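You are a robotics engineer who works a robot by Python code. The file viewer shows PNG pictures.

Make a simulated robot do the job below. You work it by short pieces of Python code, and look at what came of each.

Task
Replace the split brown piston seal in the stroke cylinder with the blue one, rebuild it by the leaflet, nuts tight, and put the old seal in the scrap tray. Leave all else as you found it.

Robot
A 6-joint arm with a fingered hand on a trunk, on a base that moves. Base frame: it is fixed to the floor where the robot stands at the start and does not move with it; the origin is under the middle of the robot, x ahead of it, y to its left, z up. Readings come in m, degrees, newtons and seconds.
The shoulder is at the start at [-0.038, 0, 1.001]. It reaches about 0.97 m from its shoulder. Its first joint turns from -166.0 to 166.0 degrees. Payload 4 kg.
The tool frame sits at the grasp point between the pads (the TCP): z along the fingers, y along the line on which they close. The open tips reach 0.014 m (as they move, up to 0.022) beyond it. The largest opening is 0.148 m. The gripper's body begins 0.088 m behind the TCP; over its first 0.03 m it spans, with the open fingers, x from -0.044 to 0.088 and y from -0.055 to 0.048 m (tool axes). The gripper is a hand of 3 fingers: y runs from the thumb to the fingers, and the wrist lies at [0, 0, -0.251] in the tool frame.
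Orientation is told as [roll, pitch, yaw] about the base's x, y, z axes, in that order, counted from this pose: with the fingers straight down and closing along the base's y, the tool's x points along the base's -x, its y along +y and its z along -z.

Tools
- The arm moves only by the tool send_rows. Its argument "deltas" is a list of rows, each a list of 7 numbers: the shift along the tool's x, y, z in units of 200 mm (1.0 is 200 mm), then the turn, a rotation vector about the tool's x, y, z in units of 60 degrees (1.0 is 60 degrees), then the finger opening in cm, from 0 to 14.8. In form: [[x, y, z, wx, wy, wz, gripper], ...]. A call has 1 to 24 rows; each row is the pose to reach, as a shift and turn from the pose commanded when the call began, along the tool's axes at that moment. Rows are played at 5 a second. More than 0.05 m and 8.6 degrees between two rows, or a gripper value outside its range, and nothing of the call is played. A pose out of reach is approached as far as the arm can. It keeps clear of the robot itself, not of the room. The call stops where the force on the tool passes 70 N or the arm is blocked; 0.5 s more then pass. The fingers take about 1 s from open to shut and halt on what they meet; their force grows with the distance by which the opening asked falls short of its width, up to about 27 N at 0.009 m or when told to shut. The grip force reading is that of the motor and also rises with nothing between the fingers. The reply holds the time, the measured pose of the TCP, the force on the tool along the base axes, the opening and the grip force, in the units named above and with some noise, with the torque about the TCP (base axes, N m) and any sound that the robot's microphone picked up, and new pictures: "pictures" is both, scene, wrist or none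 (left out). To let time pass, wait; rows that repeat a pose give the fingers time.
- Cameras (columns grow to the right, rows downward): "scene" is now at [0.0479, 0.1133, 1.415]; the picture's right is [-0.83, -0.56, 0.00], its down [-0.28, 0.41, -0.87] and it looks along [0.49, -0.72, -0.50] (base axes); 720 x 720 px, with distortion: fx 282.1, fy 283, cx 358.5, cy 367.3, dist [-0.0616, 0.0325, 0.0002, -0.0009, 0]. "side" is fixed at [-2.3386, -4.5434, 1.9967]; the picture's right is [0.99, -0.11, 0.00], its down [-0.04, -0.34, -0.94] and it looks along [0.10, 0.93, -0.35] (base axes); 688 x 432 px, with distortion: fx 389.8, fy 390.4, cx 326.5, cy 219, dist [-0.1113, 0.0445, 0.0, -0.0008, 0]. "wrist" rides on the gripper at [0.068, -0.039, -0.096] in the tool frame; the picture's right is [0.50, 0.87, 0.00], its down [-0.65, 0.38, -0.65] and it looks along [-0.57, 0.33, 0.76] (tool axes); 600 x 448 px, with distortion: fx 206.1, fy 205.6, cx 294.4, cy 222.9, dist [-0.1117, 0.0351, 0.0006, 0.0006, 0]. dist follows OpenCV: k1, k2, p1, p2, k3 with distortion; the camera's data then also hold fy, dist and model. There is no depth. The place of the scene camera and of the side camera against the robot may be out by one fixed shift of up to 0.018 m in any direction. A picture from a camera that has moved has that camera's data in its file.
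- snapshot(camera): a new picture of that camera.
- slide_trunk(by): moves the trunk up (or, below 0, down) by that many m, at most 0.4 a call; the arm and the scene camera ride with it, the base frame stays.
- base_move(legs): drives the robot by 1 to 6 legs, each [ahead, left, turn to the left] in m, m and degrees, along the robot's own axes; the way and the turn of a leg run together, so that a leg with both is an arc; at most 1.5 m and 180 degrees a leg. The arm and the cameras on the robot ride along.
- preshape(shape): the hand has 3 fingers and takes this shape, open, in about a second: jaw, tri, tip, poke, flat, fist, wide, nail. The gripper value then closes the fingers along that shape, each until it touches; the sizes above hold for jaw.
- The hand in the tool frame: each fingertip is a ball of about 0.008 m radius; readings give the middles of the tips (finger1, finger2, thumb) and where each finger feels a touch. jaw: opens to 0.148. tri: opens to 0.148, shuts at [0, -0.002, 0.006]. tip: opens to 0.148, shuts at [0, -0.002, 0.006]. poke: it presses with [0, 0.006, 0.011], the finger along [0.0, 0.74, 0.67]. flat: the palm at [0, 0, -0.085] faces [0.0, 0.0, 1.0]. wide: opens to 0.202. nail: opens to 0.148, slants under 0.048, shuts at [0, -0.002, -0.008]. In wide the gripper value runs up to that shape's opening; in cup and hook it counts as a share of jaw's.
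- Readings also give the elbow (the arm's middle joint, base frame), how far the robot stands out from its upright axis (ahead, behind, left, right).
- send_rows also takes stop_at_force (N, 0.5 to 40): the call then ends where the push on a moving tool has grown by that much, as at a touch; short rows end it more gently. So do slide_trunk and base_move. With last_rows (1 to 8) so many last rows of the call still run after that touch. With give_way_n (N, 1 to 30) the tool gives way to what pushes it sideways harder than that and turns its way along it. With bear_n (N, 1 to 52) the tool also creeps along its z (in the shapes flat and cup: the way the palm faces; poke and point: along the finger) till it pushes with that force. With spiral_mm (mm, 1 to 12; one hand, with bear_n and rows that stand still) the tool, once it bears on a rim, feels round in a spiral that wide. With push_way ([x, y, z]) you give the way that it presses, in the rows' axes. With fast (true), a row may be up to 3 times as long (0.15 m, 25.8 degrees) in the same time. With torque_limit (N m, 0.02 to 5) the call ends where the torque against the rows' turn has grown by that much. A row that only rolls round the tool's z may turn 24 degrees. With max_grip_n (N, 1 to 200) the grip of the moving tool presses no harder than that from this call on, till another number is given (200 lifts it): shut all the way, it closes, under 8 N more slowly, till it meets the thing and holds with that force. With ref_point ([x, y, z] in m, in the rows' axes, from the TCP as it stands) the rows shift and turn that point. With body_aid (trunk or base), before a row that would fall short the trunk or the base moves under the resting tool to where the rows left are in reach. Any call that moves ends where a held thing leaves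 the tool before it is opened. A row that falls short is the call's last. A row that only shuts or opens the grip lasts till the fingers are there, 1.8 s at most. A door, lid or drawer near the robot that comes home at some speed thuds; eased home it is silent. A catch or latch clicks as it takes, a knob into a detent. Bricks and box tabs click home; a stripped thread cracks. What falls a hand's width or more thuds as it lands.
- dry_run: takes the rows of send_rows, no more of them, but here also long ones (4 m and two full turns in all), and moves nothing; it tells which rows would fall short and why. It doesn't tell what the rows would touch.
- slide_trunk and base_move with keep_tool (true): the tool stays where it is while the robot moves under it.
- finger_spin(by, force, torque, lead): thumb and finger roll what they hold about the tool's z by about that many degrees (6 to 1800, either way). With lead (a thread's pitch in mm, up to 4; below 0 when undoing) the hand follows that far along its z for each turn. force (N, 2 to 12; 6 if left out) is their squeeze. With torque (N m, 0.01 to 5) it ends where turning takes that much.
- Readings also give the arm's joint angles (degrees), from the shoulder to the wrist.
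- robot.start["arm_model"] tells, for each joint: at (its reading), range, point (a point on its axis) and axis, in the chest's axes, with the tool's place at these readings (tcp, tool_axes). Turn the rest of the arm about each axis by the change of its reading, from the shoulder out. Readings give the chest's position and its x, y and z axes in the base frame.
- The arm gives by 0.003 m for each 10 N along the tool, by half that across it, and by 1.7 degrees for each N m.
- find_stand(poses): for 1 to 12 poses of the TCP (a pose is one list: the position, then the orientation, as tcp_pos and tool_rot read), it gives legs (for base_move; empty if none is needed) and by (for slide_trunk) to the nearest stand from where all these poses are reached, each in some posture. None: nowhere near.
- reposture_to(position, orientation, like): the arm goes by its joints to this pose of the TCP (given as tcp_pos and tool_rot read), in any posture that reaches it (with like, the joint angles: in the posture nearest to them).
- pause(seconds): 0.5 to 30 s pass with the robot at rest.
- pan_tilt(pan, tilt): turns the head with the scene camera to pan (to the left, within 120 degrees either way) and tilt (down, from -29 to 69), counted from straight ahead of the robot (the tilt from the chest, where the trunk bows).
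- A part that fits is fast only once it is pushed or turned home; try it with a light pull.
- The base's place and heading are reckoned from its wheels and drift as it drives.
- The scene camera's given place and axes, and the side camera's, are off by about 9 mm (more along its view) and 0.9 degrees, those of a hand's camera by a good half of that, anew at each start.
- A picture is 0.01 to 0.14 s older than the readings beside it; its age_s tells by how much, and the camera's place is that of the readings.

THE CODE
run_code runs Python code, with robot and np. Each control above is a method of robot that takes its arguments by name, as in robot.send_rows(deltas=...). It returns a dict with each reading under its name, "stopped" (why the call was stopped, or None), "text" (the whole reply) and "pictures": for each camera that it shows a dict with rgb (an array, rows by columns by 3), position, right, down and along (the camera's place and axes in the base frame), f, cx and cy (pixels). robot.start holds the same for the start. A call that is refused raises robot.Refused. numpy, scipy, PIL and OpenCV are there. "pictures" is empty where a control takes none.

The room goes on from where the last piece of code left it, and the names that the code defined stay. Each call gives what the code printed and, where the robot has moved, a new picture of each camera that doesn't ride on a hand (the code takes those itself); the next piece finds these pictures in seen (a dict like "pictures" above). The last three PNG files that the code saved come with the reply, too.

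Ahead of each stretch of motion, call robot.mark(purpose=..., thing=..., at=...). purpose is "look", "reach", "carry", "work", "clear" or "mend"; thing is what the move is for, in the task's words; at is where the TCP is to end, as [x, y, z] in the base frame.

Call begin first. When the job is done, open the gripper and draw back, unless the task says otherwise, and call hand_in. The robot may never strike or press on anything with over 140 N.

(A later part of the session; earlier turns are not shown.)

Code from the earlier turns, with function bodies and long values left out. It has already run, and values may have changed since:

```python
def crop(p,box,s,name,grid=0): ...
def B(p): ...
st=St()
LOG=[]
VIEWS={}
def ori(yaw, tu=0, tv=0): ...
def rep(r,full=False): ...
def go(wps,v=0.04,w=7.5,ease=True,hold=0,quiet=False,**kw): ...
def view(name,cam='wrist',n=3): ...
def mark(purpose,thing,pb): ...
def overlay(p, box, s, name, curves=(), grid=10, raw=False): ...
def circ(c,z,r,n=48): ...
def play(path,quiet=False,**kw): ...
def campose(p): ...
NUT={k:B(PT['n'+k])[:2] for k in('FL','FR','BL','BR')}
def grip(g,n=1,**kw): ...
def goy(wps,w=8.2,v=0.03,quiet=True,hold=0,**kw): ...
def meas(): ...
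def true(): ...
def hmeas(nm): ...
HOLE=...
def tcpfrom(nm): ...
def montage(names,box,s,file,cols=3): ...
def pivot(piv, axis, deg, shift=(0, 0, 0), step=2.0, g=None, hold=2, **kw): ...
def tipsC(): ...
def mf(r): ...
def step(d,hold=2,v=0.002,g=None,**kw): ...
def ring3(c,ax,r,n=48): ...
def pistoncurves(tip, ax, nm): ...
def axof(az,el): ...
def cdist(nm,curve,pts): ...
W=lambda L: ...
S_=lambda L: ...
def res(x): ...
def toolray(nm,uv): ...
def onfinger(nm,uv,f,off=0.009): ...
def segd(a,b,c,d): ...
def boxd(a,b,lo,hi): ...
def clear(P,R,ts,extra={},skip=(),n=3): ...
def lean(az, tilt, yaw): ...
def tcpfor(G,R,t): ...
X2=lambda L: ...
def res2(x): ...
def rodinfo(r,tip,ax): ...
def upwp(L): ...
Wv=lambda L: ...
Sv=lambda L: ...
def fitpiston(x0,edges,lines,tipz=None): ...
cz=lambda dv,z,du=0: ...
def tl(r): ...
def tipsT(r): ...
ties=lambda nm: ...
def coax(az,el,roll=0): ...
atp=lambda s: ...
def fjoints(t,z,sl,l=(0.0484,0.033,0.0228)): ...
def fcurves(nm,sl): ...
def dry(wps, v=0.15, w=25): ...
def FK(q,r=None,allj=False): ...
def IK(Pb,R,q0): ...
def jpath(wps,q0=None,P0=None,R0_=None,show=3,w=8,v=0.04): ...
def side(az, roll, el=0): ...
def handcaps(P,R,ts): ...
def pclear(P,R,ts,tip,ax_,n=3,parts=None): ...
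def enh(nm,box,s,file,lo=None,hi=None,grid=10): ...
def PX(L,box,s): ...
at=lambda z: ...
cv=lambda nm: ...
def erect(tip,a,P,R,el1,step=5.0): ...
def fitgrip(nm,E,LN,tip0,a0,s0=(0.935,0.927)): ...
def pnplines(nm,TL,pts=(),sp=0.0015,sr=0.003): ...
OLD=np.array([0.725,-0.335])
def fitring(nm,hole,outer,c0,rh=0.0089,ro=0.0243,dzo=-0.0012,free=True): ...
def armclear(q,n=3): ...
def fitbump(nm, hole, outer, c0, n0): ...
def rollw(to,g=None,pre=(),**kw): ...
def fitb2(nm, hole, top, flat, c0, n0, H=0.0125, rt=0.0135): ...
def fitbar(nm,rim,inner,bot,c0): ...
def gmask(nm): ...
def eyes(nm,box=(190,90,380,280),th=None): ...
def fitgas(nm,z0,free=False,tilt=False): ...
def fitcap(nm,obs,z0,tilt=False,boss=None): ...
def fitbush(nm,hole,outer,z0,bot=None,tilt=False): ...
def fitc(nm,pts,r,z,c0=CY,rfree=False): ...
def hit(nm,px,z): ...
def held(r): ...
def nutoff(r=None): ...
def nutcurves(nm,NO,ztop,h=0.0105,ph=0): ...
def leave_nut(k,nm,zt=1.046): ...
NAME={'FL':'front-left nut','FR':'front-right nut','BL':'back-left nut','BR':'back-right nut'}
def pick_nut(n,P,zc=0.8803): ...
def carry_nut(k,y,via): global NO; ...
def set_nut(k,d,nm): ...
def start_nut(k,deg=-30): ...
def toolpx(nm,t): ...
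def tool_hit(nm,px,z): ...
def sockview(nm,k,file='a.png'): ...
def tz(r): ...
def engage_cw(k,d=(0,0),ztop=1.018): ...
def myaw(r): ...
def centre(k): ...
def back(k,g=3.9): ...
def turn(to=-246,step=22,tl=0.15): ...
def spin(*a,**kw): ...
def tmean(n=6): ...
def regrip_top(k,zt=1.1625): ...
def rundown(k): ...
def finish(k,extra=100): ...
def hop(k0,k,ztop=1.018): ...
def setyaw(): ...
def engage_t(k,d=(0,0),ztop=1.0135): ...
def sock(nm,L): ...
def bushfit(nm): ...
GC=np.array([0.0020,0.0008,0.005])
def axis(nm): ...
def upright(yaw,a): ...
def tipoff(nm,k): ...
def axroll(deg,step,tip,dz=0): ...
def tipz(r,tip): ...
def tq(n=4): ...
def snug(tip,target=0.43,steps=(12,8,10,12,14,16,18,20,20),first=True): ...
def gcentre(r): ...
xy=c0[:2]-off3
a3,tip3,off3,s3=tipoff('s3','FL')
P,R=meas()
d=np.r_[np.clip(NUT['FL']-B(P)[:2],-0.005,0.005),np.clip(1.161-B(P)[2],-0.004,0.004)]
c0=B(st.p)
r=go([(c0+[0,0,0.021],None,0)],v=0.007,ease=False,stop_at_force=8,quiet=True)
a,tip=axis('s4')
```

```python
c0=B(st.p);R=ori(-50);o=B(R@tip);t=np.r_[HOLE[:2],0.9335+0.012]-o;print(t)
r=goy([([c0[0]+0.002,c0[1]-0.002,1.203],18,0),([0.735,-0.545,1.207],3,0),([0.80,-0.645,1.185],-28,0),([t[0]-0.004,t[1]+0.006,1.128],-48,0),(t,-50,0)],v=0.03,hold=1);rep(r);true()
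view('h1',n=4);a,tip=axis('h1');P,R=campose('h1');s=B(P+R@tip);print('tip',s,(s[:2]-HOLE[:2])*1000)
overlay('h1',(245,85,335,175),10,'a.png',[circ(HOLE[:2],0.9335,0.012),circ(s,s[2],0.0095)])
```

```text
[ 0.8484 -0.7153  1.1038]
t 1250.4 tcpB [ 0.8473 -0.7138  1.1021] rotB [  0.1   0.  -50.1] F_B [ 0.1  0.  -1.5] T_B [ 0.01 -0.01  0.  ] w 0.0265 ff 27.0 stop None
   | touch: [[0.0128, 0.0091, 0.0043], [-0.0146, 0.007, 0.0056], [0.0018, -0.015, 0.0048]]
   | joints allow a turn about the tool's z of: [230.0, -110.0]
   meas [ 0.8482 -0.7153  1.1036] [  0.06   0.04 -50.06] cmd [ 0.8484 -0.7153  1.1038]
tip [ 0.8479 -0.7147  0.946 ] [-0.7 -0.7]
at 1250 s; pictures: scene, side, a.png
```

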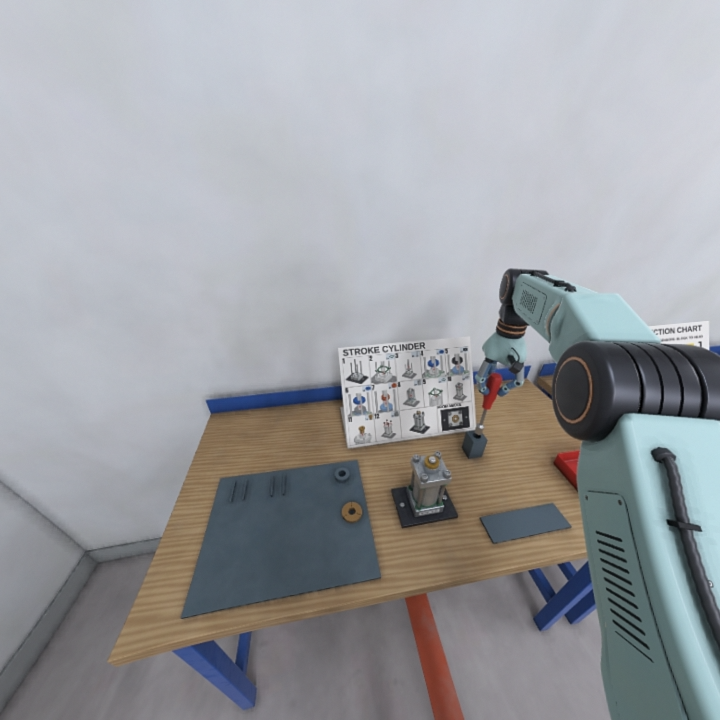

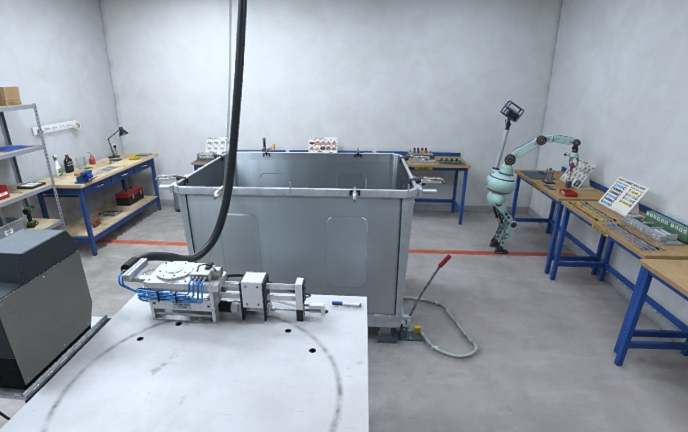

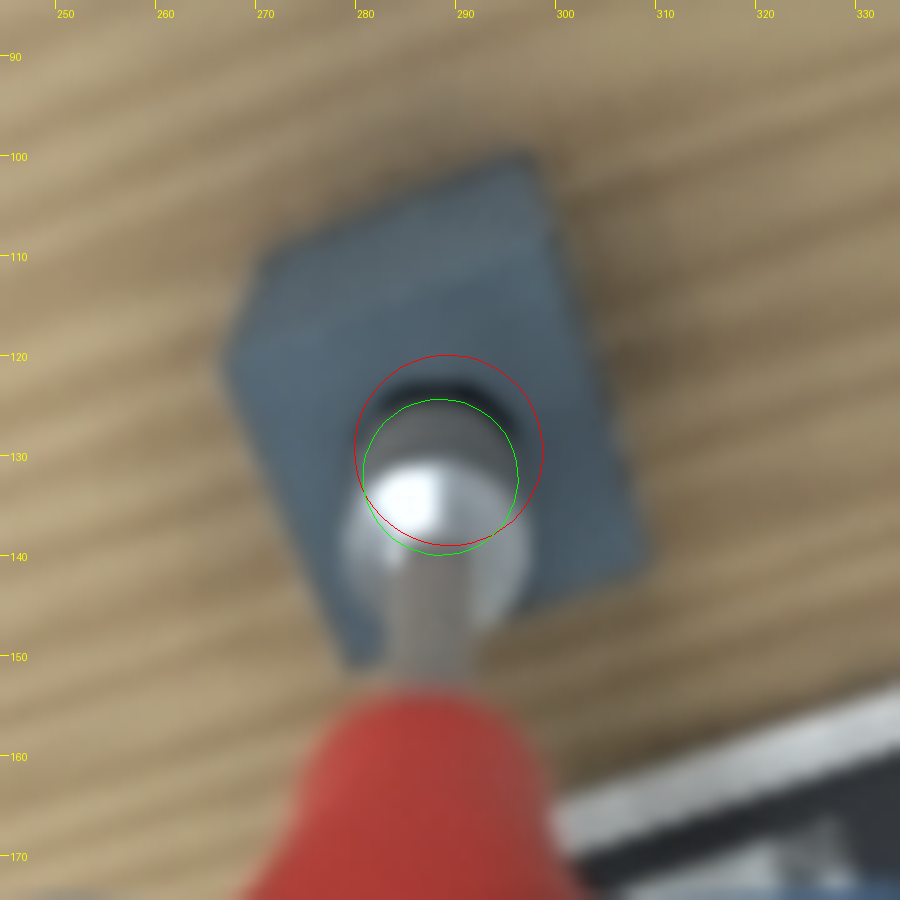

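```python
c0=B(st.p);xy=c0[:2]+[0.0015,-0.0005]
mark('carry','nut driver',[*xy,1.025])
r=go([([*xy,1.097],None),([*xy,1.034],None)],v=0.005,ease=False,stop_at_force=3,quiet=True);rep(r);print('tip z',tipz(r,tip))
if not r['stopped']:
    r=go([([*xy,1.018],None)],v=0.002,ease=False,stop_at_force=2,quiet=True);rep(r);print('tip z',tipz(r,tip))
hmeas('tmp')
```

```text
t 1253.7 tcpB [ 0.8469 -0.7152  1.0329] rotB [  0.2   0.  -50.1] F_B [ 0.1  0.2 -1.5] T_B [-0.02 -0.   -0.02] w 0.0262 ff 26.5 stop None
   | touch: [[0.0128, 0.0078, 0.0048], [-0.0131, 0.0064, 0.0051], [0.0009, -0.0155, 0.0052]]
   | joints allow a turn about the tool's z of: [230.0, -110.0]
tip z 0.8747058824621288
t 1255.6 tcpB [ 0.848  -0.7147  1.0241] rotB [  0.2   0.  -50.1] F_B [ 0.   0.  -0.1] T_B [ 0.03 -0.03 -0.02] w 0.0262 ff 26.7 stop stopped in row 7: the force on the tool changed by as much as was asked; the commanded pose now lies on the row's line, as far along as the tool got
   | touch: [[0.0135, 0.0082, 0.0047], [-0.0131, 0.0081, 0.0047], [0.0011, -0.0157, 0.0046]]
   | joints allow a turn about the tool's z of: [230.0, -110.0]
   | stopped in row 7: the force on the tool changed by as much as was asked; the commanded pose now lies on the row's line, as far along as the tool got
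tip z 0.8659058824621289
   handle (np.float64(270.38), np.float64(154.2), 0.0359) abs 1.06
at 1256 s; pictures: scene, side
```

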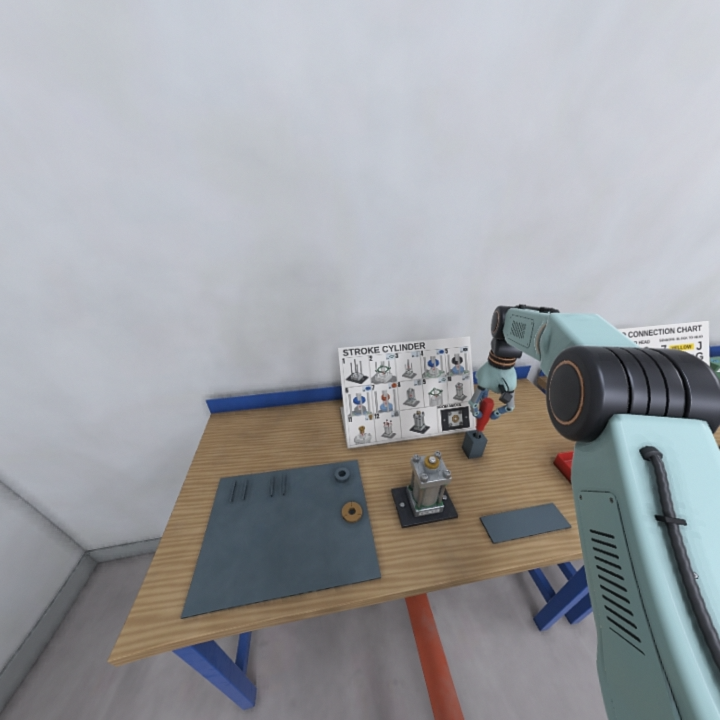

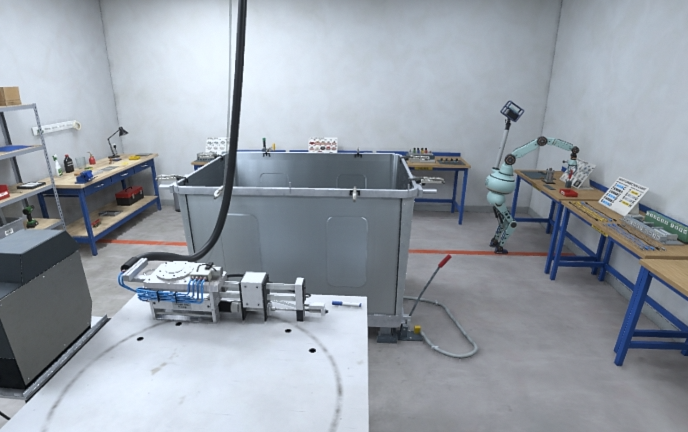

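```python
for l in LOG:
    if 'tcp_pos' in l and 'width' in l and l['tcp_pos'][2]<0.905 and B(np.array(l['tcp_pos']))[1]>-0.45:
        print(l['time_s'], np.round(B(np.array(l['tcp_pos'])),4), l['tool_rot'], l.get('shape'), l['width'], l['finger_force'], np.round(np.array(l['fingertips'])[:,2],4), 'touch' if l.get('touch') else '', (l['stopped'] or '')[:30])
p=view('sc','scene',4);crop(p,(325,485,385,535),14,'a.png',10)
```

```text
439.9 [ 0.627  -0.3305  0.8942] [0.2, 0.1, -30.7] nail 0.0256 7.7 [-0.0071 -0.008  -0.0096] touch 
441.2 [ 0.6278 -0.3304  0.8872] [0.2, 0.1, -30.7] nail 0.0254 8.2 [-0.0095 -0.008  -0.0096] touch stopped in row 4: the force on
454.7 [ 0.6428 -0.2239  0.8968] [0.0, 0.0, -10.8] nail 0.0303 15.9 [-0.0079 -0.011  -0.009 ] touch 
455.8 [ 0.6404 -0.2261  0.8933] [0.1, 0.1, -10.8] nail 0.0308 16.0 [-0.0089 -0.011  -0.009 ] touch stopped in row 3: the force on
470.2 [ 0.8337 -0.1448  0.8958] [0.0, -0.2, -10.8] tip 0.0728 6.2 [0.0064 0.005  0.0055] touch 
472.2 [ 0.8297 -0.1448  0.8801] [0.1, -0.2, -10.8] tip 0.0728 6.0 [0.0064 0.005  0.0055] touch stopped in row 7: the force on
580.8 [ 0.6944 -0.448   0.8925] [0.1, -22.2, -70.8] tip 0.0439 0.1 [0.0055 0.0059 0.0057]  
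584.2 [ 0.6956 -0.447   0.8888] [0.2, -22.1, -70.9] tip 0.0252 0.1 [0.0021 0.0016 0.0044] touch 
693.9 [ 0.7241 -0.3502  0.8794] [0.2, 0.0, -11.0] tip 0.046 4.1 [0.0044 0.0045 0.0051] touch stopped in row 9: the force on
695.4 [ 0.7236 -0.3499  0.8809] [0.2, -0.1, -10.9] tip 0.0737 0.0 [0.0055 0.0064 0.0065] touch 
699.4 [ 0.7701 -0.2561  0.8818] [0.1, 0.0, -10.9] tip 0.0689 0.0 [0.0065 0.0061 0.0065] touch 
707.7 [ 0.7679 -0.2556  0.8803] [0.5, -0.1, -10.9] tip 0.0534 3.9 [0.005  0.0051 0.0048] touch 
708.7 [ 0.77   -0.2565  0.8818] [0.1, 0.0, -10.9] tip 0.0534 4.4 [0.005  0.0051 0.0048] touch stopped in row 3: the held thi
713.5 [ 0.7693 -0.2554  0.8957] [0.1, 0.0, -10.9] tip 0.0534 4.8 [0.005  0.0051 0.0048] touch 
735.2 [ 0.827  -0.3181  0.9042] [-71.7, 0.1, -3.8] tip 0.0529 0.0 [0.0061 0.0055 0.0063]  
741.8 [ 0.8268 -0.3174  0.9039] [-71.7, 0.1, -3.8] tip 0.0392 4.0 [0.0051 0.0047 0.0043] touch 
747.0 [ 0.8247 -0.3171  0.8987] [-71.7, 0.1, -3.8] tip 0.0388 4.3 [0.004  0.0042 0.0043] touch 
758.0 [ 0.8331 -0.2994  0.8958] [0.2, -0.1, -10.8] tip 0.0391 3.8 [0.005  0.0052 0.004 ] touch 
761.5 [ 0.8299 -0.3284  0.8952] [0.3, -0.1, -10.8] tip 0.0375 3.7 [0.0048 0.0053 0.0039] touch 
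764.1 [ 0.8322 -0.3325  0.8953] [0.2, -0.1, -10.8] tip 0.0377 3.8 [0.0048 0.0053 0.0039] touch stopped in row 4: the force on
766.4 [ 0.8319 -0.3273  0.8949] [0.2, -0.1, -10.8] tip 0.0437 0.1 [0.006  0.0052 0.0054]  
767.4 [ 0.8339 -0.3255  0.8903] [0.2, -0.1, -10.8] tip 0.0437 0.0 [0.006  0.0052 0.0054]  
768.1 [ 0.8337 -0.3266  0.8958] [0.2, -0.1, -10.8] tip 0.0388 0.1 [0.0062 0.006  0.0057]  
816.8 [ 0.8308 -0.1449  0.8815] [0.1, 0.1, -10.8] tip 0.0849 0.1 [0.0054 0.0051 0.0055] touch 
817.4 [ 0.8302 -0.1438  0.8826] [0.1, 0.1, -10.8] tip 0.0811 0.1 [0.0061 0.0059 0.0061]  
819.3 [ 0.8292 -0.1445  0.8982] [0.1, 0.1, -10.8] tip 0.0731 5.7 [0.0061 0.0061 0.0067] touch 
834.2 [ 0.6389 -0.2254  0.9019] [0.0, 0.1, -10.8] nail 0.0486 0.1 [-0.0086 -0.0072 -0.0081]  
835.2 [ 0.6407 -0.226   0.8935] [0.1, 0.1, -10.8] nail 0.0486 0.0 [-0.0086 -0.0072 -0.0081]  
854.5 [ 0.6285 -0.3302  0.8885] [0.3, 0.2, -10.8] nail 0.0428 0.0 [-0.0078 -0.0093 -0.0084]  
at 1256 s; pictures: a.png
```

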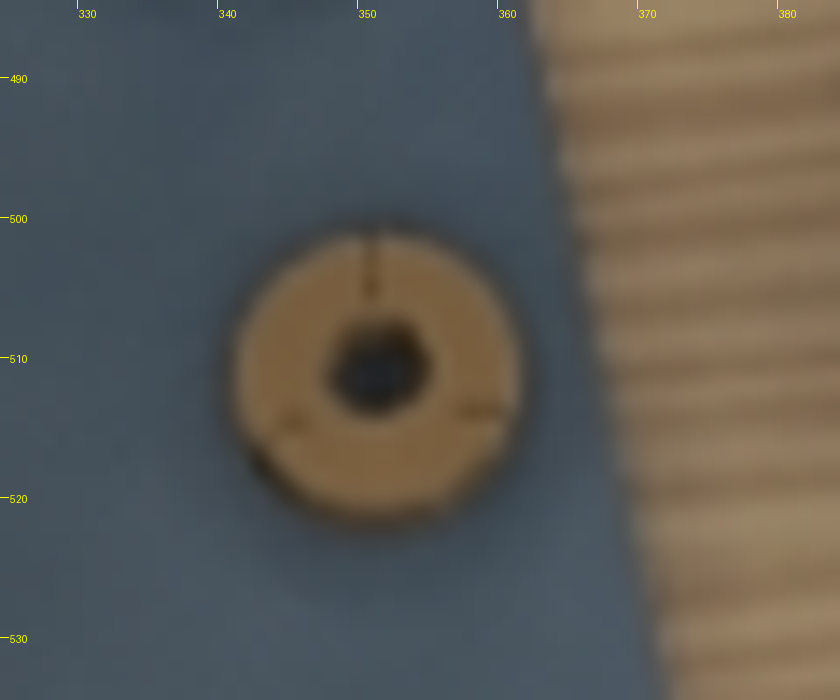

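```python
c0=B(st.p)
dry([(np.array([0.848,-0.715,1.10]),ori(-50)),(np.array([0.725,-0.40,1.09]),ori(-50)),(np.array([0.725,-0.335,0.881]),ori(-50)),(np.array([0.68,-0.35,1.09]),ori(-50)),(np.array([0.69,-0.75,1.08]),ori(-50)),(np.array([0.71,-0.99,1.0]),ori(-50)),(np.array([0.71,-0.99,0.885]),ori(-50))])
mark('clear','nut driver',[c0[0],c0[1],1.095])
r=grip(4.6);print(r.get('touch'),r['width'])
r=go([([c0[0],c0[1],1.092],None,5.2)],v=0.025,quiet=True);rep(r)
mark('reach','old brown seal',[*OLD,0.881])
r=goy([([0.825,-0.655,1.112],-50,5.8),([0.765,-0.50,1.108],-50,6.6),([0.730,-0.375,1.06],-50,7.0),([*OLD,0.955],-50,7.0)],v=0.04,hold=1);rep(r);true()
view('o1',n=4);overlay('o1',(215,60,365,210),6,'a.png',[circ(OLD,0.872,0.0245),circ(OLD,0.872,0.0075)])
```

```text
14 every row is in reach
fingertips at the last pose, as now bent (base frame): [[0.511, -1.082, 0.881], [0.528, -1.112, 0.881], [0.494, -1.111, 0.881]]
None 0.0481
t 1258.0 tcpB [ 0.8473 -0.7166  1.0931] rotB [  0.2   0.  -50.1] F_B [ 0.3 -0.6 -0.8] T_B [-0.02 -0.    0.01] w 0.0531 ff 0.0 stop None
   | joints allow a turn about the tool's z of: [230.0, -110.0]
t 1261.5 tcpB [ 0.7241 -0.3362  0.956 ] rotB [ -0.2   0.2 -50.6] F_B [ 0.3 -0.3 -0.2] T_B [-0.    0.01  0.02] w 0.07 ff 0.0 stop None
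   | joints allow a turn about the tool's z of: [190.0, -150.0]
   meas [ 0.725  -0.3368  0.9573] [ -0.27   0.15 -50.5 ] cmd [ 0.725 -0.335  0.955]
at 1261 s; pictures: scene, side, a.png
```

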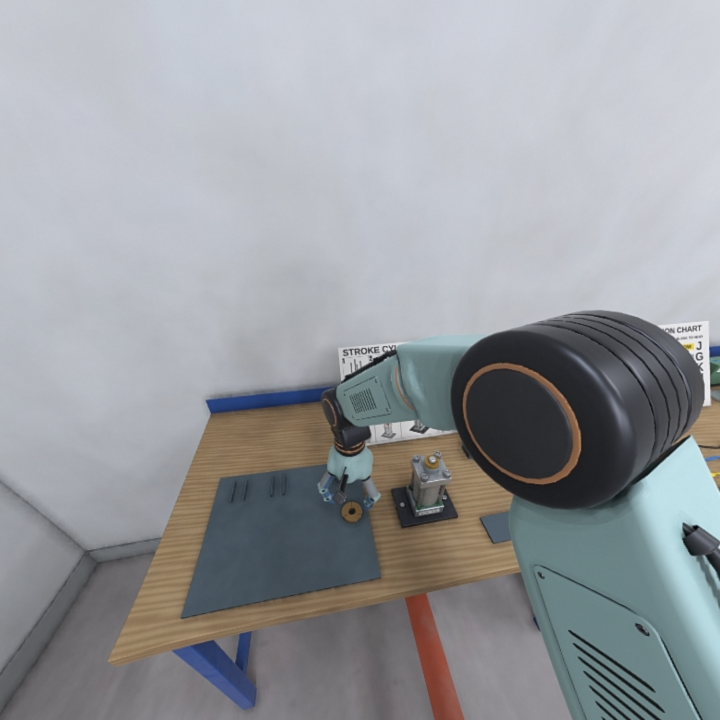

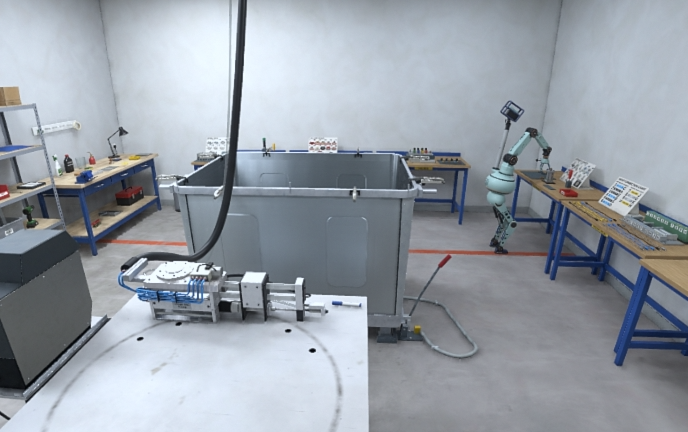

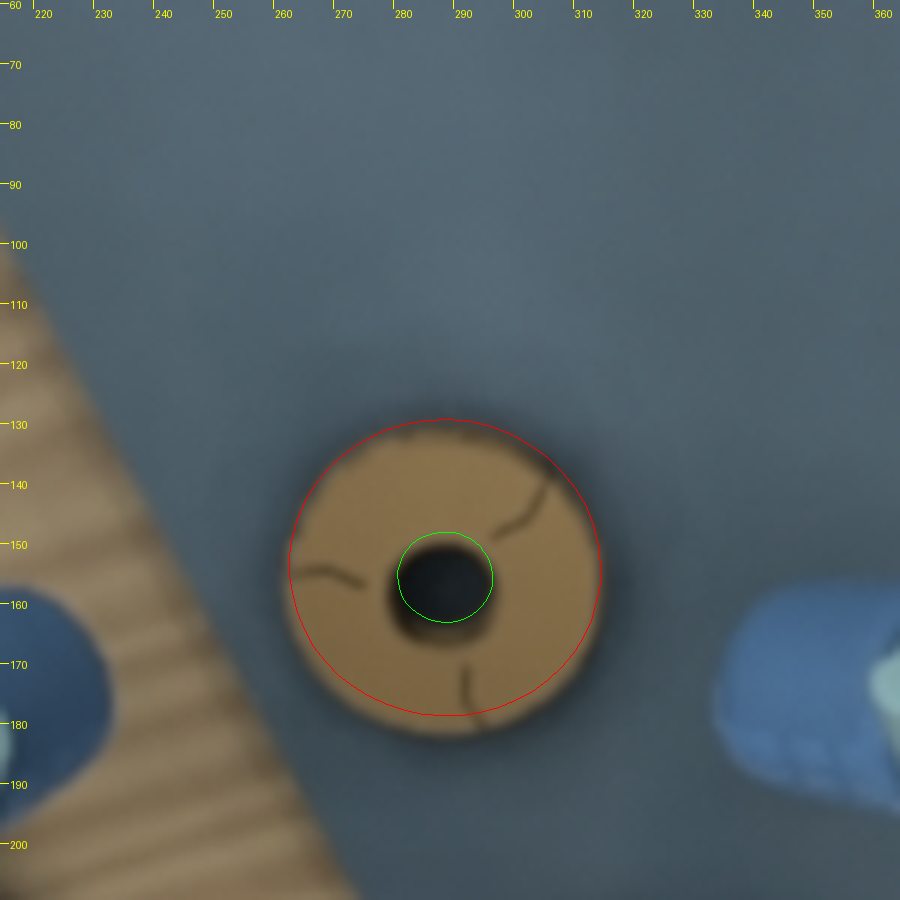

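```python
xy=np.array([0.7262,-0.3345])
r=go([([*xy,0.888],None,6.8)],v=0.025,quiet=True)
r=go([([*xy,0.8795],None,6.8)],v=0.003,ease=False,stop_at_force=2,quiet=True);rep(r)
r=grip(0,n=2,max_grip_n=7);rep(r);print(r['fingertips'])
view('o2',n=3);crop(VIEWS['o2'],(190,100,390,260),4.5,'a.png',10)
```

```text
t 1264.2 tcpB [ 0.7253 -0.3343  0.8815] rotB [ -0.1   0.2 -50.6] F_B [ 0.5 -0.3  0.3] T_B [-0.03 -0.01  0.06] w 0.0689 ff 0.1 stop stopped in row 3: the force on the tool changed by as much as was asked; the commanded pose now lies on the row's line, as far along as the tool got
   | joints allow a turn about the tool's z of: [190.0, -150.0]
   | stopped in row 3: the force on the tool changed by as much as was asked; the commanded pose now lies on the row's line, as far along as the tool got
t 1266.1 tcpB [ 0.7253 -0.3342  0.8824] rotB [ -0.1   0.2 -50.6] F_B [ 0.4 -0.7  2. ] T_B [-0.01  0.03 -0.02] w 0.0432 ff 4.9 stop None
   | mean force: [0.2, -0.08, 0.52]
   | touch: [[0.0206, 0.0124, 0.009], [-0.0189, 0.0124, 0.0079], [-0.0002, -0.0235, 0.009]]
   | joints allow a turn about the tool's z of: [190.0, -150.0]
[[0.0256, 0.0149, 0.0069], [-0.023, 0.0151, 0.0059], [0.0006, -0.029, 0.0061]]
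at 1266 s; pictures: scene, side, a.png
```

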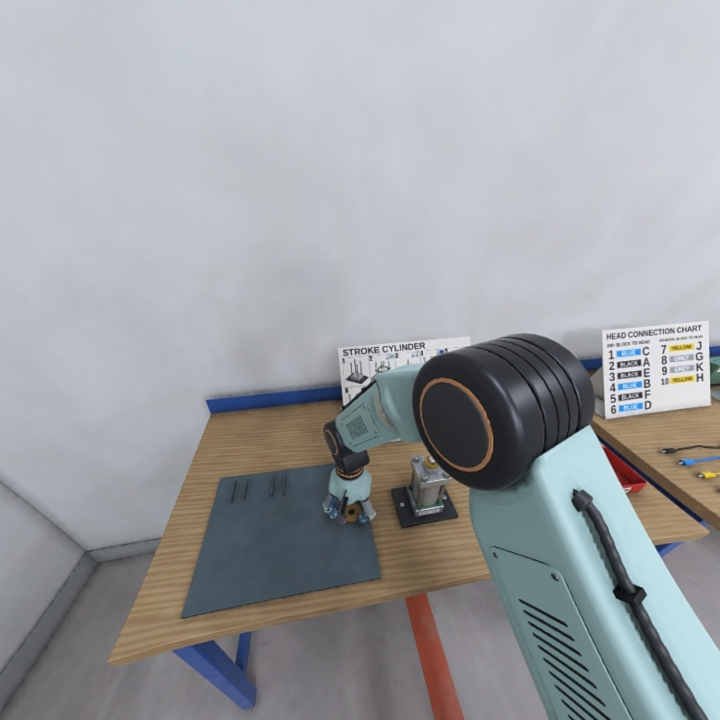

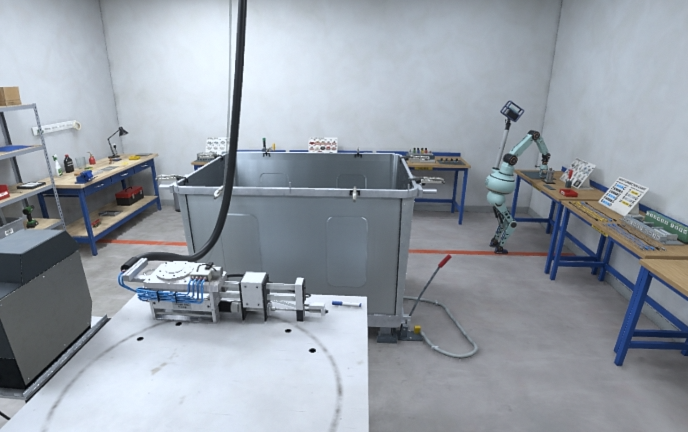

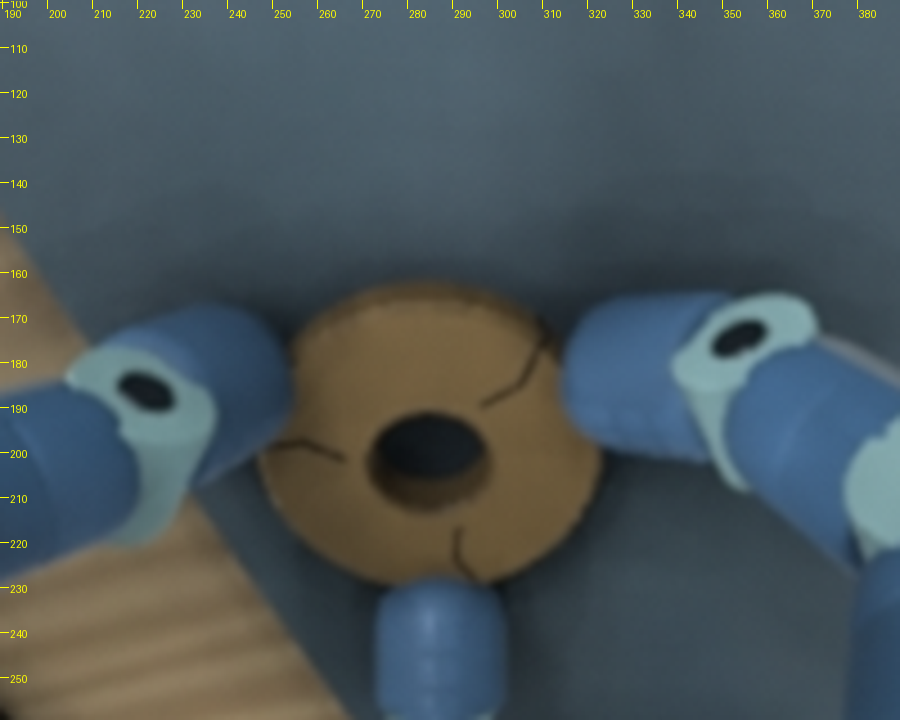

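```python
mark('carry','old brown seal',[0.71,-0.99,0.885]);c0=B(st.p)
r=go([(c0+[0,0,0.018],None,0)],v=0.005,hold=1,quiet=True);rep(r);print(r['fingertips'])
view('o2',n=3);crop(VIEWS['o2'],(190,100,390,260),4.5,'a.png',10)
```

```text
t 1267.4 tcpB [ 0.7261 -0.3342  0.8903] rotB [ -0.2   0.2 -50.6] F_B [-0.8 -0.   0.7] T_B [-0.   -0.03  0.01] w 0.025 ff 0.0 stop stopped in row 5: the held thing left the tool; the commanded pose is now the measured one
   | joints allow a turn about the tool's z of: [190.0, -150.0]
   | stopped in row 5: the held thing left the tool; the commanded pose is now the measured one
[[0.0189, 0.0113, 0.006], [-0.0163, 0.0093, 0.0063], [-0.0007, -0.021, 0.0063]]
at 1268 s; pictures: scene, side, a.png
```

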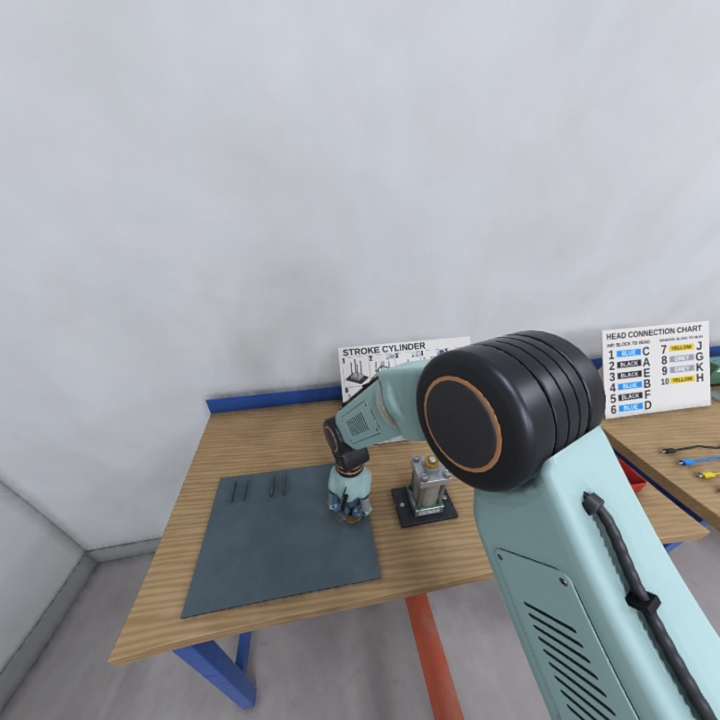

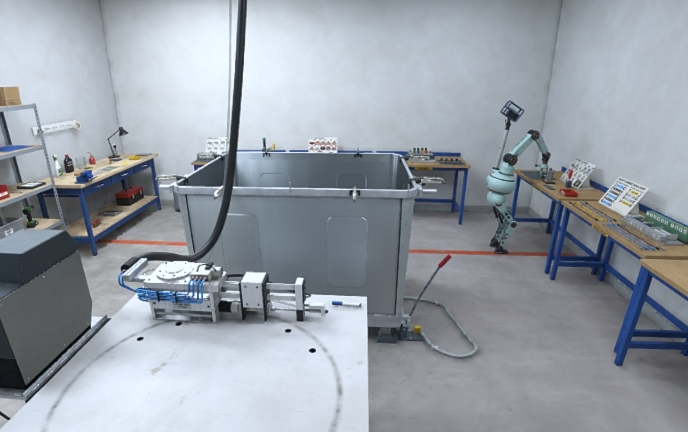

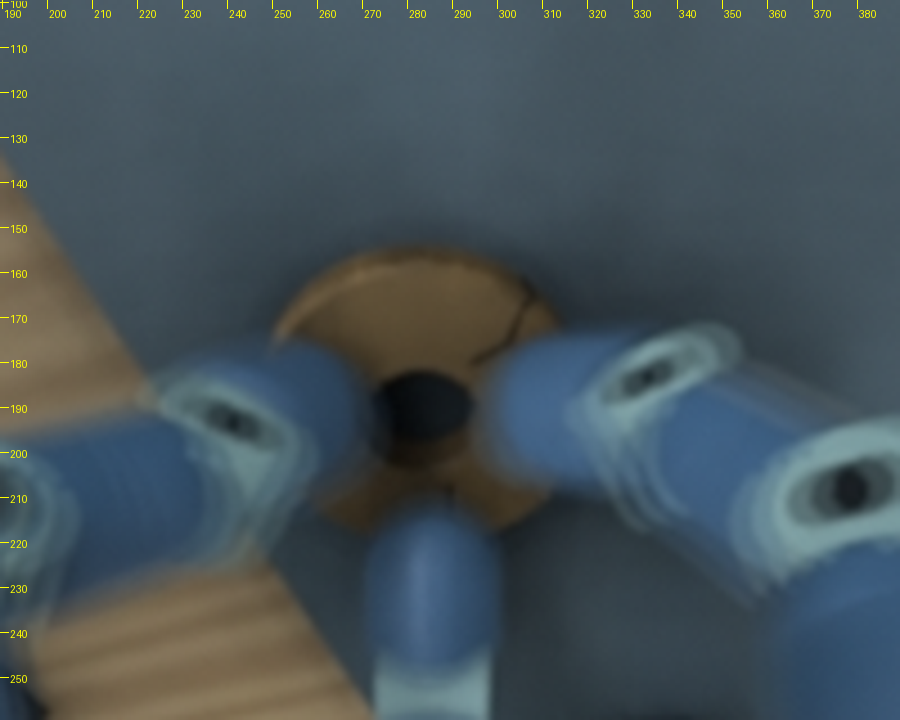

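```python
mark('mend','old brown seal',[0.726,-0.3345,0.880])
r=grip(6.6);print(r['width'],r.get('touch'))
view('o2',n=3);P,R=true()
overlay('o2',(190,100,390,260),4.5,'a.png',[circ([0.7262,-0.336],0.874,0.0245),circ([0.7262,-0.336],0.874,0.008)])
```

```text
0.0652 None
   meas [ 0.7267 -0.335   0.8915] [ -0.18   0.22 -50.53] cmd [ 0.7261 -0.3342  0.8903]
at 1269 s; pictures: scene, side, a.png
```

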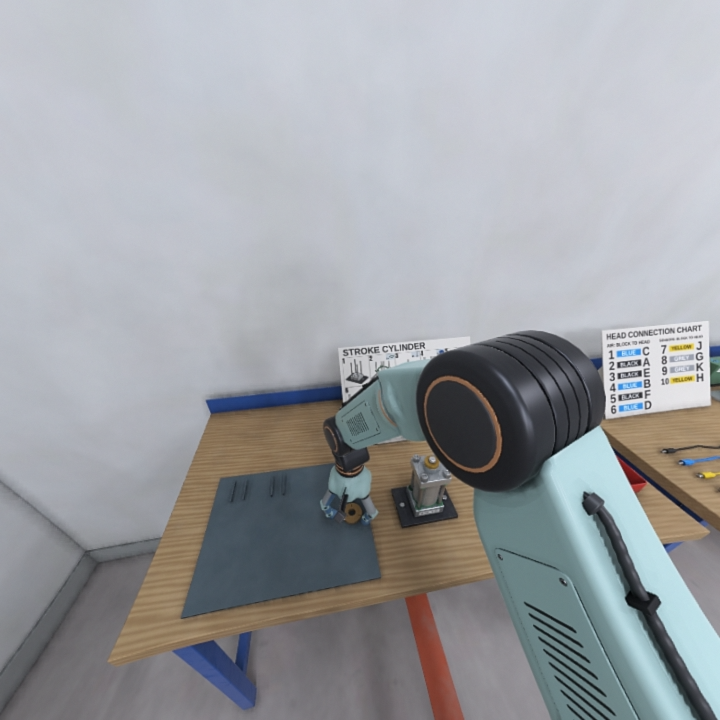

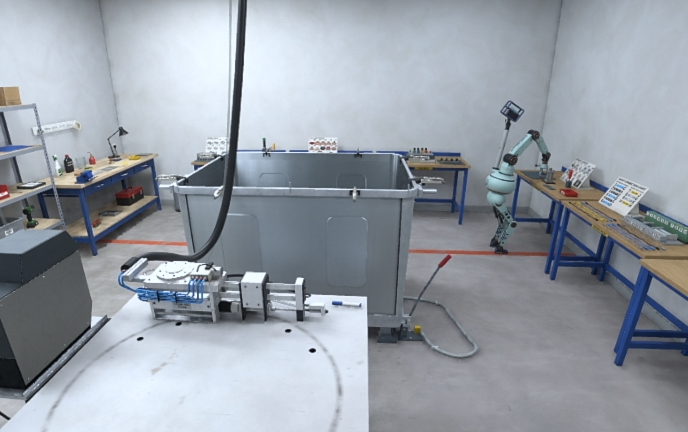

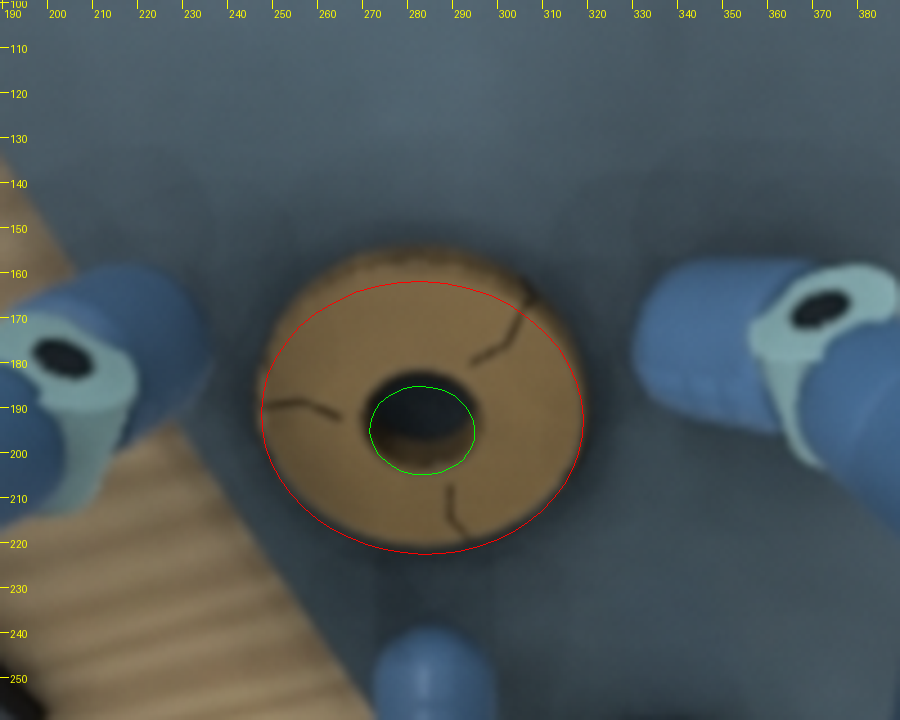

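```python
c0=B(st.p);xy=c0[:2]+[-0.001,0.0]
r=go([([*xy,0.8815],None,6.0)],v=0.005,quiet=True)
r=play([(st.p.copy(),st.R.copy(),6.0)]*4,bear_n=4,quiet=True);rep(r);print(r['fingertips'])
r=play([(st.p.copy(),st.R.copy(),0)]*3,bear_n=4,max_grip_n=4,quiet=True);rep(r);print(r['fingertips'])
view('o2',n=3);crop(VIEWS['o2'],(190,100,390,260),4.5,'a.png',10)
```

```text
t 1271.4 tcpB [ 0.7239 -0.3342  0.8804] rotB [ -0.1  -0.2 -50.6] F_B [-0.2  0.7  3.3] T_B [-0.02 -0.13  0.  ] w 0.0606 ff 0.1 stop None
   | mean force: [0.22, -0.21, 2.51]
   | touch: [-, [-0.0322, 0.0192, 0.0148], -]
   | joints allow a turn about the tool's z of: [190.0, -150.0]
[[0.033, 0.0189, 0.0048], [-0.0332, 0.0185, 0.0063], [0.0008, -0.0376, 0.0056]]
t 1272.9 tcpB [ 0.7237 -0.3341  0.8803] rotB [ -0.2   0.1 -50.6] F_B [0.3 0.4 2.9] T_B [0.04 0.04 0.  ] w 0.0447 ff 4.1 stop None
   | mean force: [0.51, -0.29, 3.84]
   | touch: [[0.0221, 0.0132, 0.009], [-0.0203, 0.0115, 0.0079], [0.0, -0.0251, 0.0088]]
   | joints allow a turn about the tool's z of: [190.0, -150.0]
[[0.0261, 0.0164, 0.0042], [-0.0251, 0.0138, 0.0053], [-0.0001, -0.0298, 0.0061]]
at 1273 s; pictures: scene, side, a.png
```

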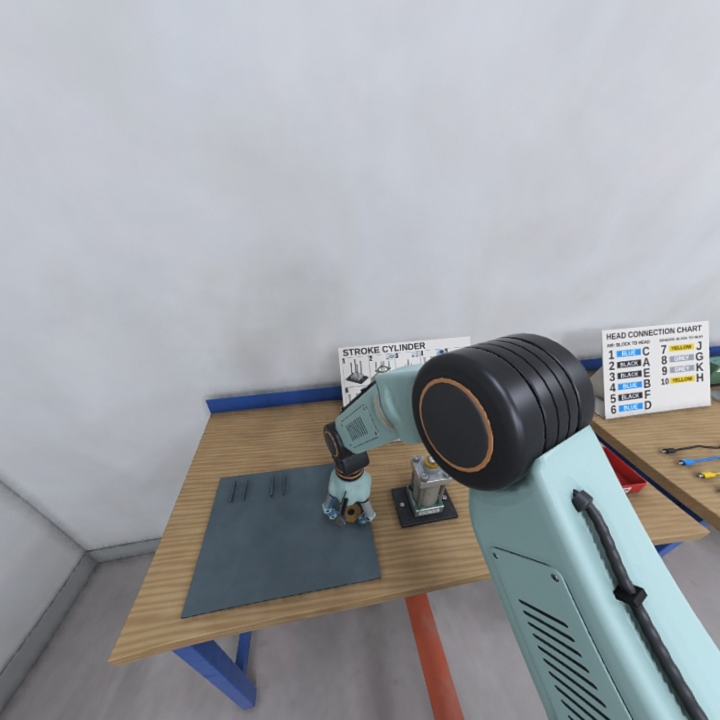

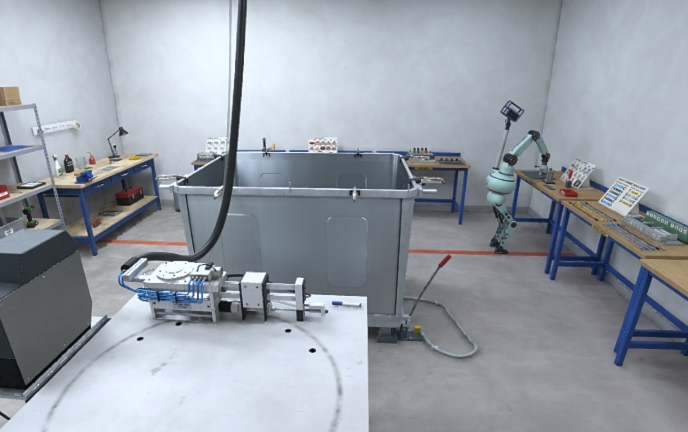

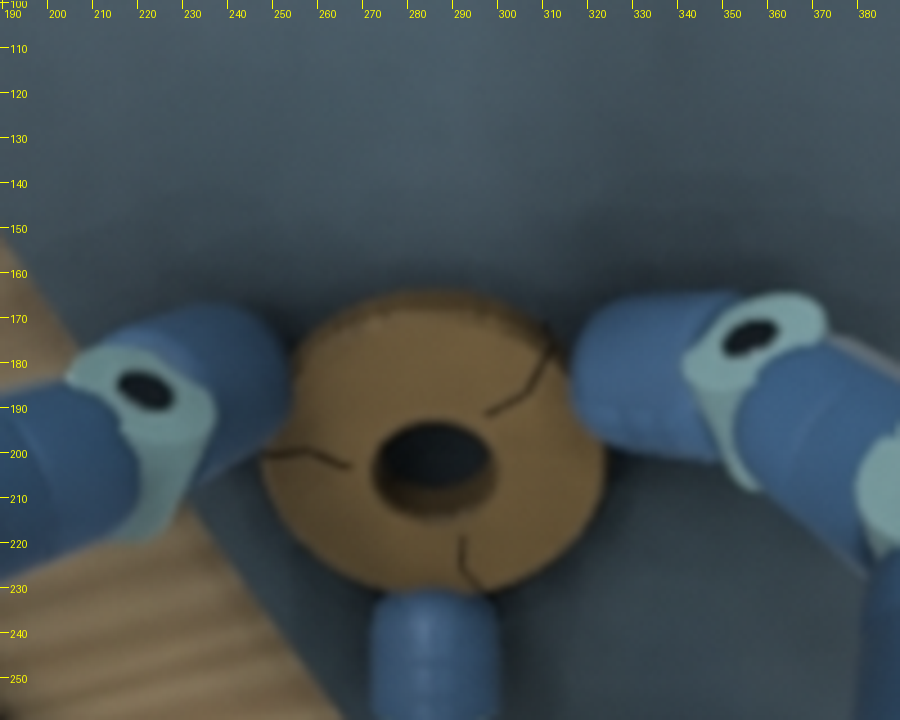

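```python
for l in LOG:
    if 'tcp_pos' in l and 660<l['time_s']<730:
        print(l['time_s'], np.round(B(np.array(l['tcp_pos'])),4), l['tool_rot'], l.get('shape'), l['width'], l['finger_force'], l['fingertips'], l.get('touch'), (l['stopped'] or '')[:45])
print([(k,round(v['state'].get('time_s',0))) for k,v in VIEWS.items() if 660<v['state'].get('time_s',0)<730])
```

```text
661.5 [ 0.728  -0.5072  1.0748] [0.2, -75.6, -64.0] jaw 0.0173 21.9 [[0.0054, 0.0028, 0.0029], [-0.0049, 0.0034, 0.0035], [0.0003, -0.0222, 0.0069]] [[0.0051, 0.0004, 0.0042], [-0.0042, 0.0006, 0.0033], [-0.0004, -0.0172, 0.0057]] 
664.1 [ 0.7285 -0.507   1.0245] [0.2, -75.6, -64.1] jaw 0.0173 22.1 [[0.0054, 0.0028, 0.0029], [-0.0049, 0.0034, 0.0035], [0.0003, -0.0222, 0.0069]] [[0.0045, -0.0004, 0.0037], [-0.0034, -0.0002, 0.0033], [-0.0004, -0.0172, 0.005]] 
666.8 [ 0.728  -0.5078  1.0075] [0.0, -75.6, -64.0] jaw 0.0173 21.7 [[0.0054, 0.0028, 0.0029], [-0.0049, 0.0034, 0.0035], [0.0003, -0.0222, 0.0069]] [[0.0055, -0.0004, 0.0038], [-0.0046, 0.0001, 0.0028], [-0.0004, -0.0167, 0.0045]] stopped in row 11: the force on the tool chan
668.5 [ 0.7277 -0.5079  1.0076] [-0.1, -75.6, -63.8] jaw 0.0309 0.0 [[0.0194, 0.0105, 0.0063], [-0.0201, 0.0123, 0.0062], [-0.0001, -0.0243, 0.0063]] [[0.0262, 0.0225, 0.0], None, [0.0012, -0.017, 0.0037]] 
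671.6 [ 0.7248 -0.5181  1.0949] [-29.2, -28.4, -31.3] jaw 0.0444 0.1 [[0.0257, 0.0154, 0.0053], [-0.0269, 0.015, 0.0057], [0.0004, -0.0315, 0.0061]] None 
675.4 [ 0.7215 -0.5327  1.0499] [33.2, 0.0, -10.9] tip 0.0718 0.1 [[0.0383, 0.0218, 0.0058], [-0.0383, 0.0214, 0.0065], [0.0, -0.0438, 0.0065]] None 
676.9 [ 0.7213 -0.5319  0.9627] [33.2, 0.0, -10.9] tip 0.0718 0.1 [[0.0383, 0.0218, 0.0058], [-0.0383, 0.0214, 0.0065], [0.0, -0.0438, 0.0065]] None 
678.8 [ 0.7199 -0.5309  0.9261] [33.2, 0.0, -10.9] tip 0.0705 0.1 [[0.0383, 0.0218, 0.0058], [-0.0383, 0.0214, 0.0065], [0.0, -0.0438, 0.0065]] None 
685.7 [ 0.7204 -0.5302  0.9434] [33.1, 0.0, -10.9] tip 0.0513 3.5 [[0.031, 0.017, 0.0062], [-0.03, 0.0158, 0.0061], [0.0004, -0.0306, 0.0053]] [[0.024, 0.018, 0.0057], [-0.024, 0.0149, 0.005], None] 
688.0 [ 0.7202 -0.5303  1.0424] [33.1, 0.0, -10.9] tip 0.0514 4.3 [[0.0314, 0.015, 0.0067], [-0.0305, 0.0149, 0.0056], [0.0004, -0.0306, 0.0053]] [[0.0246, 0.0161, 0.0067], [-0.0242, 0.0144, 0.005], None] 
691.4 [ 0.7239 -0.3501  0.9074] [0.1, 0.1, -11.0] tip 0.0513 3.9 [[0.0314, 0.015, 0.0067], [-0.0305, 0.0149, 0.0056], [0.0004, -0.0306, 0.0053]] [[0.0242, 0.0158, 0.0063], [-0.0242, 0.0134, 0.0049], None] 
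693.9 [ 0.7241 -0.3502  0.8794] [0.2, 0.0, -11.0] tip 0.046 4.1 [[0.0276, 0.0139, 0.0044], [-0.0274, 0.0136, 0.0045], [0.0003, -0.0283, 0.0051]] [[0.0236, 0.0142, 0.0078], [-0.024, 0.0131, 0.0052], None] stopped in row 9: the force on the tool chang
695.4 [ 0.7236 -0.3499  0.8809] [0.2, -0.1, -10.9] tip 0.0737 0.0 [[0.0405, 0.0246, 0.0055], [-0.0409, 0.0234, 0.0064], [-0.0002, -0.0437, 0.0065]] [[0.0428, 0.0224, 0.0148], [-0.0423, 0.022, 0.0163], None] 
697.6 [ 0.7697 -0.2559  0.9087] [0.1, 0.0, -10.9] tip 0.0698 0.0 [[0.0382, 0.0218, 0.0063], [-0.0379, 0.0208, 0.0064], [-0.0002, -0.0437, 0.0065]] None 
699.4 [ 0.7701 -0.2561  0.8818] [0.1, 0.0, -10.9] tip 0.0689 0.0 [[0.0371, 0.0214, 0.0065], [-0.0362, 0.0204, 0.0061], [-0.0002, -0.0437, 0.0065]] [[0.0383, 0.021, 0.0152], [-0.0379, 0.0197, 0.0148], None] 
707.7 [ 0.7679 -0.2556  0.8803] [0.5, -0.1, -10.9] tip 0.0534 3.9 [[0.0297, 0.0148, 0.005], [-0.0302, 0.0148, 0.0051], [0.0, -0.0323, 0.0048]] [[0.0264, 0.0172, 0.01], [-0.0247, 0.0148, 0.0077], None] 
708.7 [ 0.77   -0.2565  0.8818] [0.1, 0.0, -10.9] tip 0.0534 4.4 [[0.0297, 0.0148, 0.005], [-0.0302, 0.0148, 0.0051], [0.0, -0.0323, 0.0048]] [[0.0247, 0.0156, 0.008], [-0.0242, 0.0143, 0.0081], None] stopped in row 3: the held thing left the too
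713.5 [ 0.7693 -0.2554  0.8957] [0.1, 0.0, -10.9] tip 0.0534 4.8 [[0.0297, 0.0148, 0.005], [-0.0302, 0.0148, 0.0051], [0.0, -0.0323, 0.0048]] [[0.0252, 0.0161, 0.008], [-0.0239, 0.0137, 0.0083], None] 
722.2 [ 0.7207 -0.5267  1.0466] [0.1, 0.0, -10.9] tip 0.0532 4.5 [[0.0297, 0.0148, 0.005], [-0.0302, 0.0148, 0.0051], [0.0, -0.0323, 0.0048]] [[0.0247, 0.0154, 0.0095], [-0.0239, 0.0135, 0.0085], None] 
722.6 [ 0.7208 -0.5267  1.0462] [0.1, 0.0, -10.9] tip 0.0532 4.0 [[0.0297, 0.0148, 0.005], [-0.0302, 0.0148, 0.0051], [0.0, -0.0323, 0.0048]] [[0.0248, 0.0153, 0.0085], [-0.0241, 0.0141, 0.0085], None] 
729.9 [ 0.7211 -0.5256  1.0321] [0.1, 0.0, -10.9] tip 0.0459 0.1 [[0.0272, 0.0164, 0.0051], [-0.0248, 0.0163, 0.0058], [-0.0003, -0.0315, 0.0066]] None 
Traceback (most recent call last):
  File "code361", line 4, in <module>
    print([(k,round(v['state'].get('time_s',0))) for k,v in VIEWS.items() if 660<v['state'].get('time_s',0)<730])
                                                                                 ~^^^^^^^^^
KeyError: 'state'
at 1273 s; pictures: none, as the robot has not moved
```

```python
mark('carry','old brown seal',[0.71,-0.99,0.885]);c0=B(st.p)
r=go([(c0+[0,0,0.014],None,0)],v=0.003,hold=1,quiet=True);rep(r);print(r['fingertips'])
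view('o2',n=3);crop(VIEWS['o2'],(190,100,390,260),4.5,'a.png',10)
```

```text
t 1274.4 tcpB [ 0.7241 -0.3338  0.8939] rotB [ -0.2   0.1 -50.6] F_B [ 0.7  0.4 -0.6] T_B [ 0.01  0.01 -0.02] w 0.0446 ff 3.8 stop None
   | touch: [[0.0206, 0.0131, 0.008], [-0.0197, 0.0105, 0.0068], [0.0011, -0.0237, 0.0089]]
   | joints allow a turn about the tool's z of: [190.0, -150.0]
[[0.0265, 0.0151, 0.0051], [-0.0251, 0.0138, 0.0053], [-0.0001, -0.0298, 0.0061]]
at 1274 s; pictures: scene, side, a.png
```

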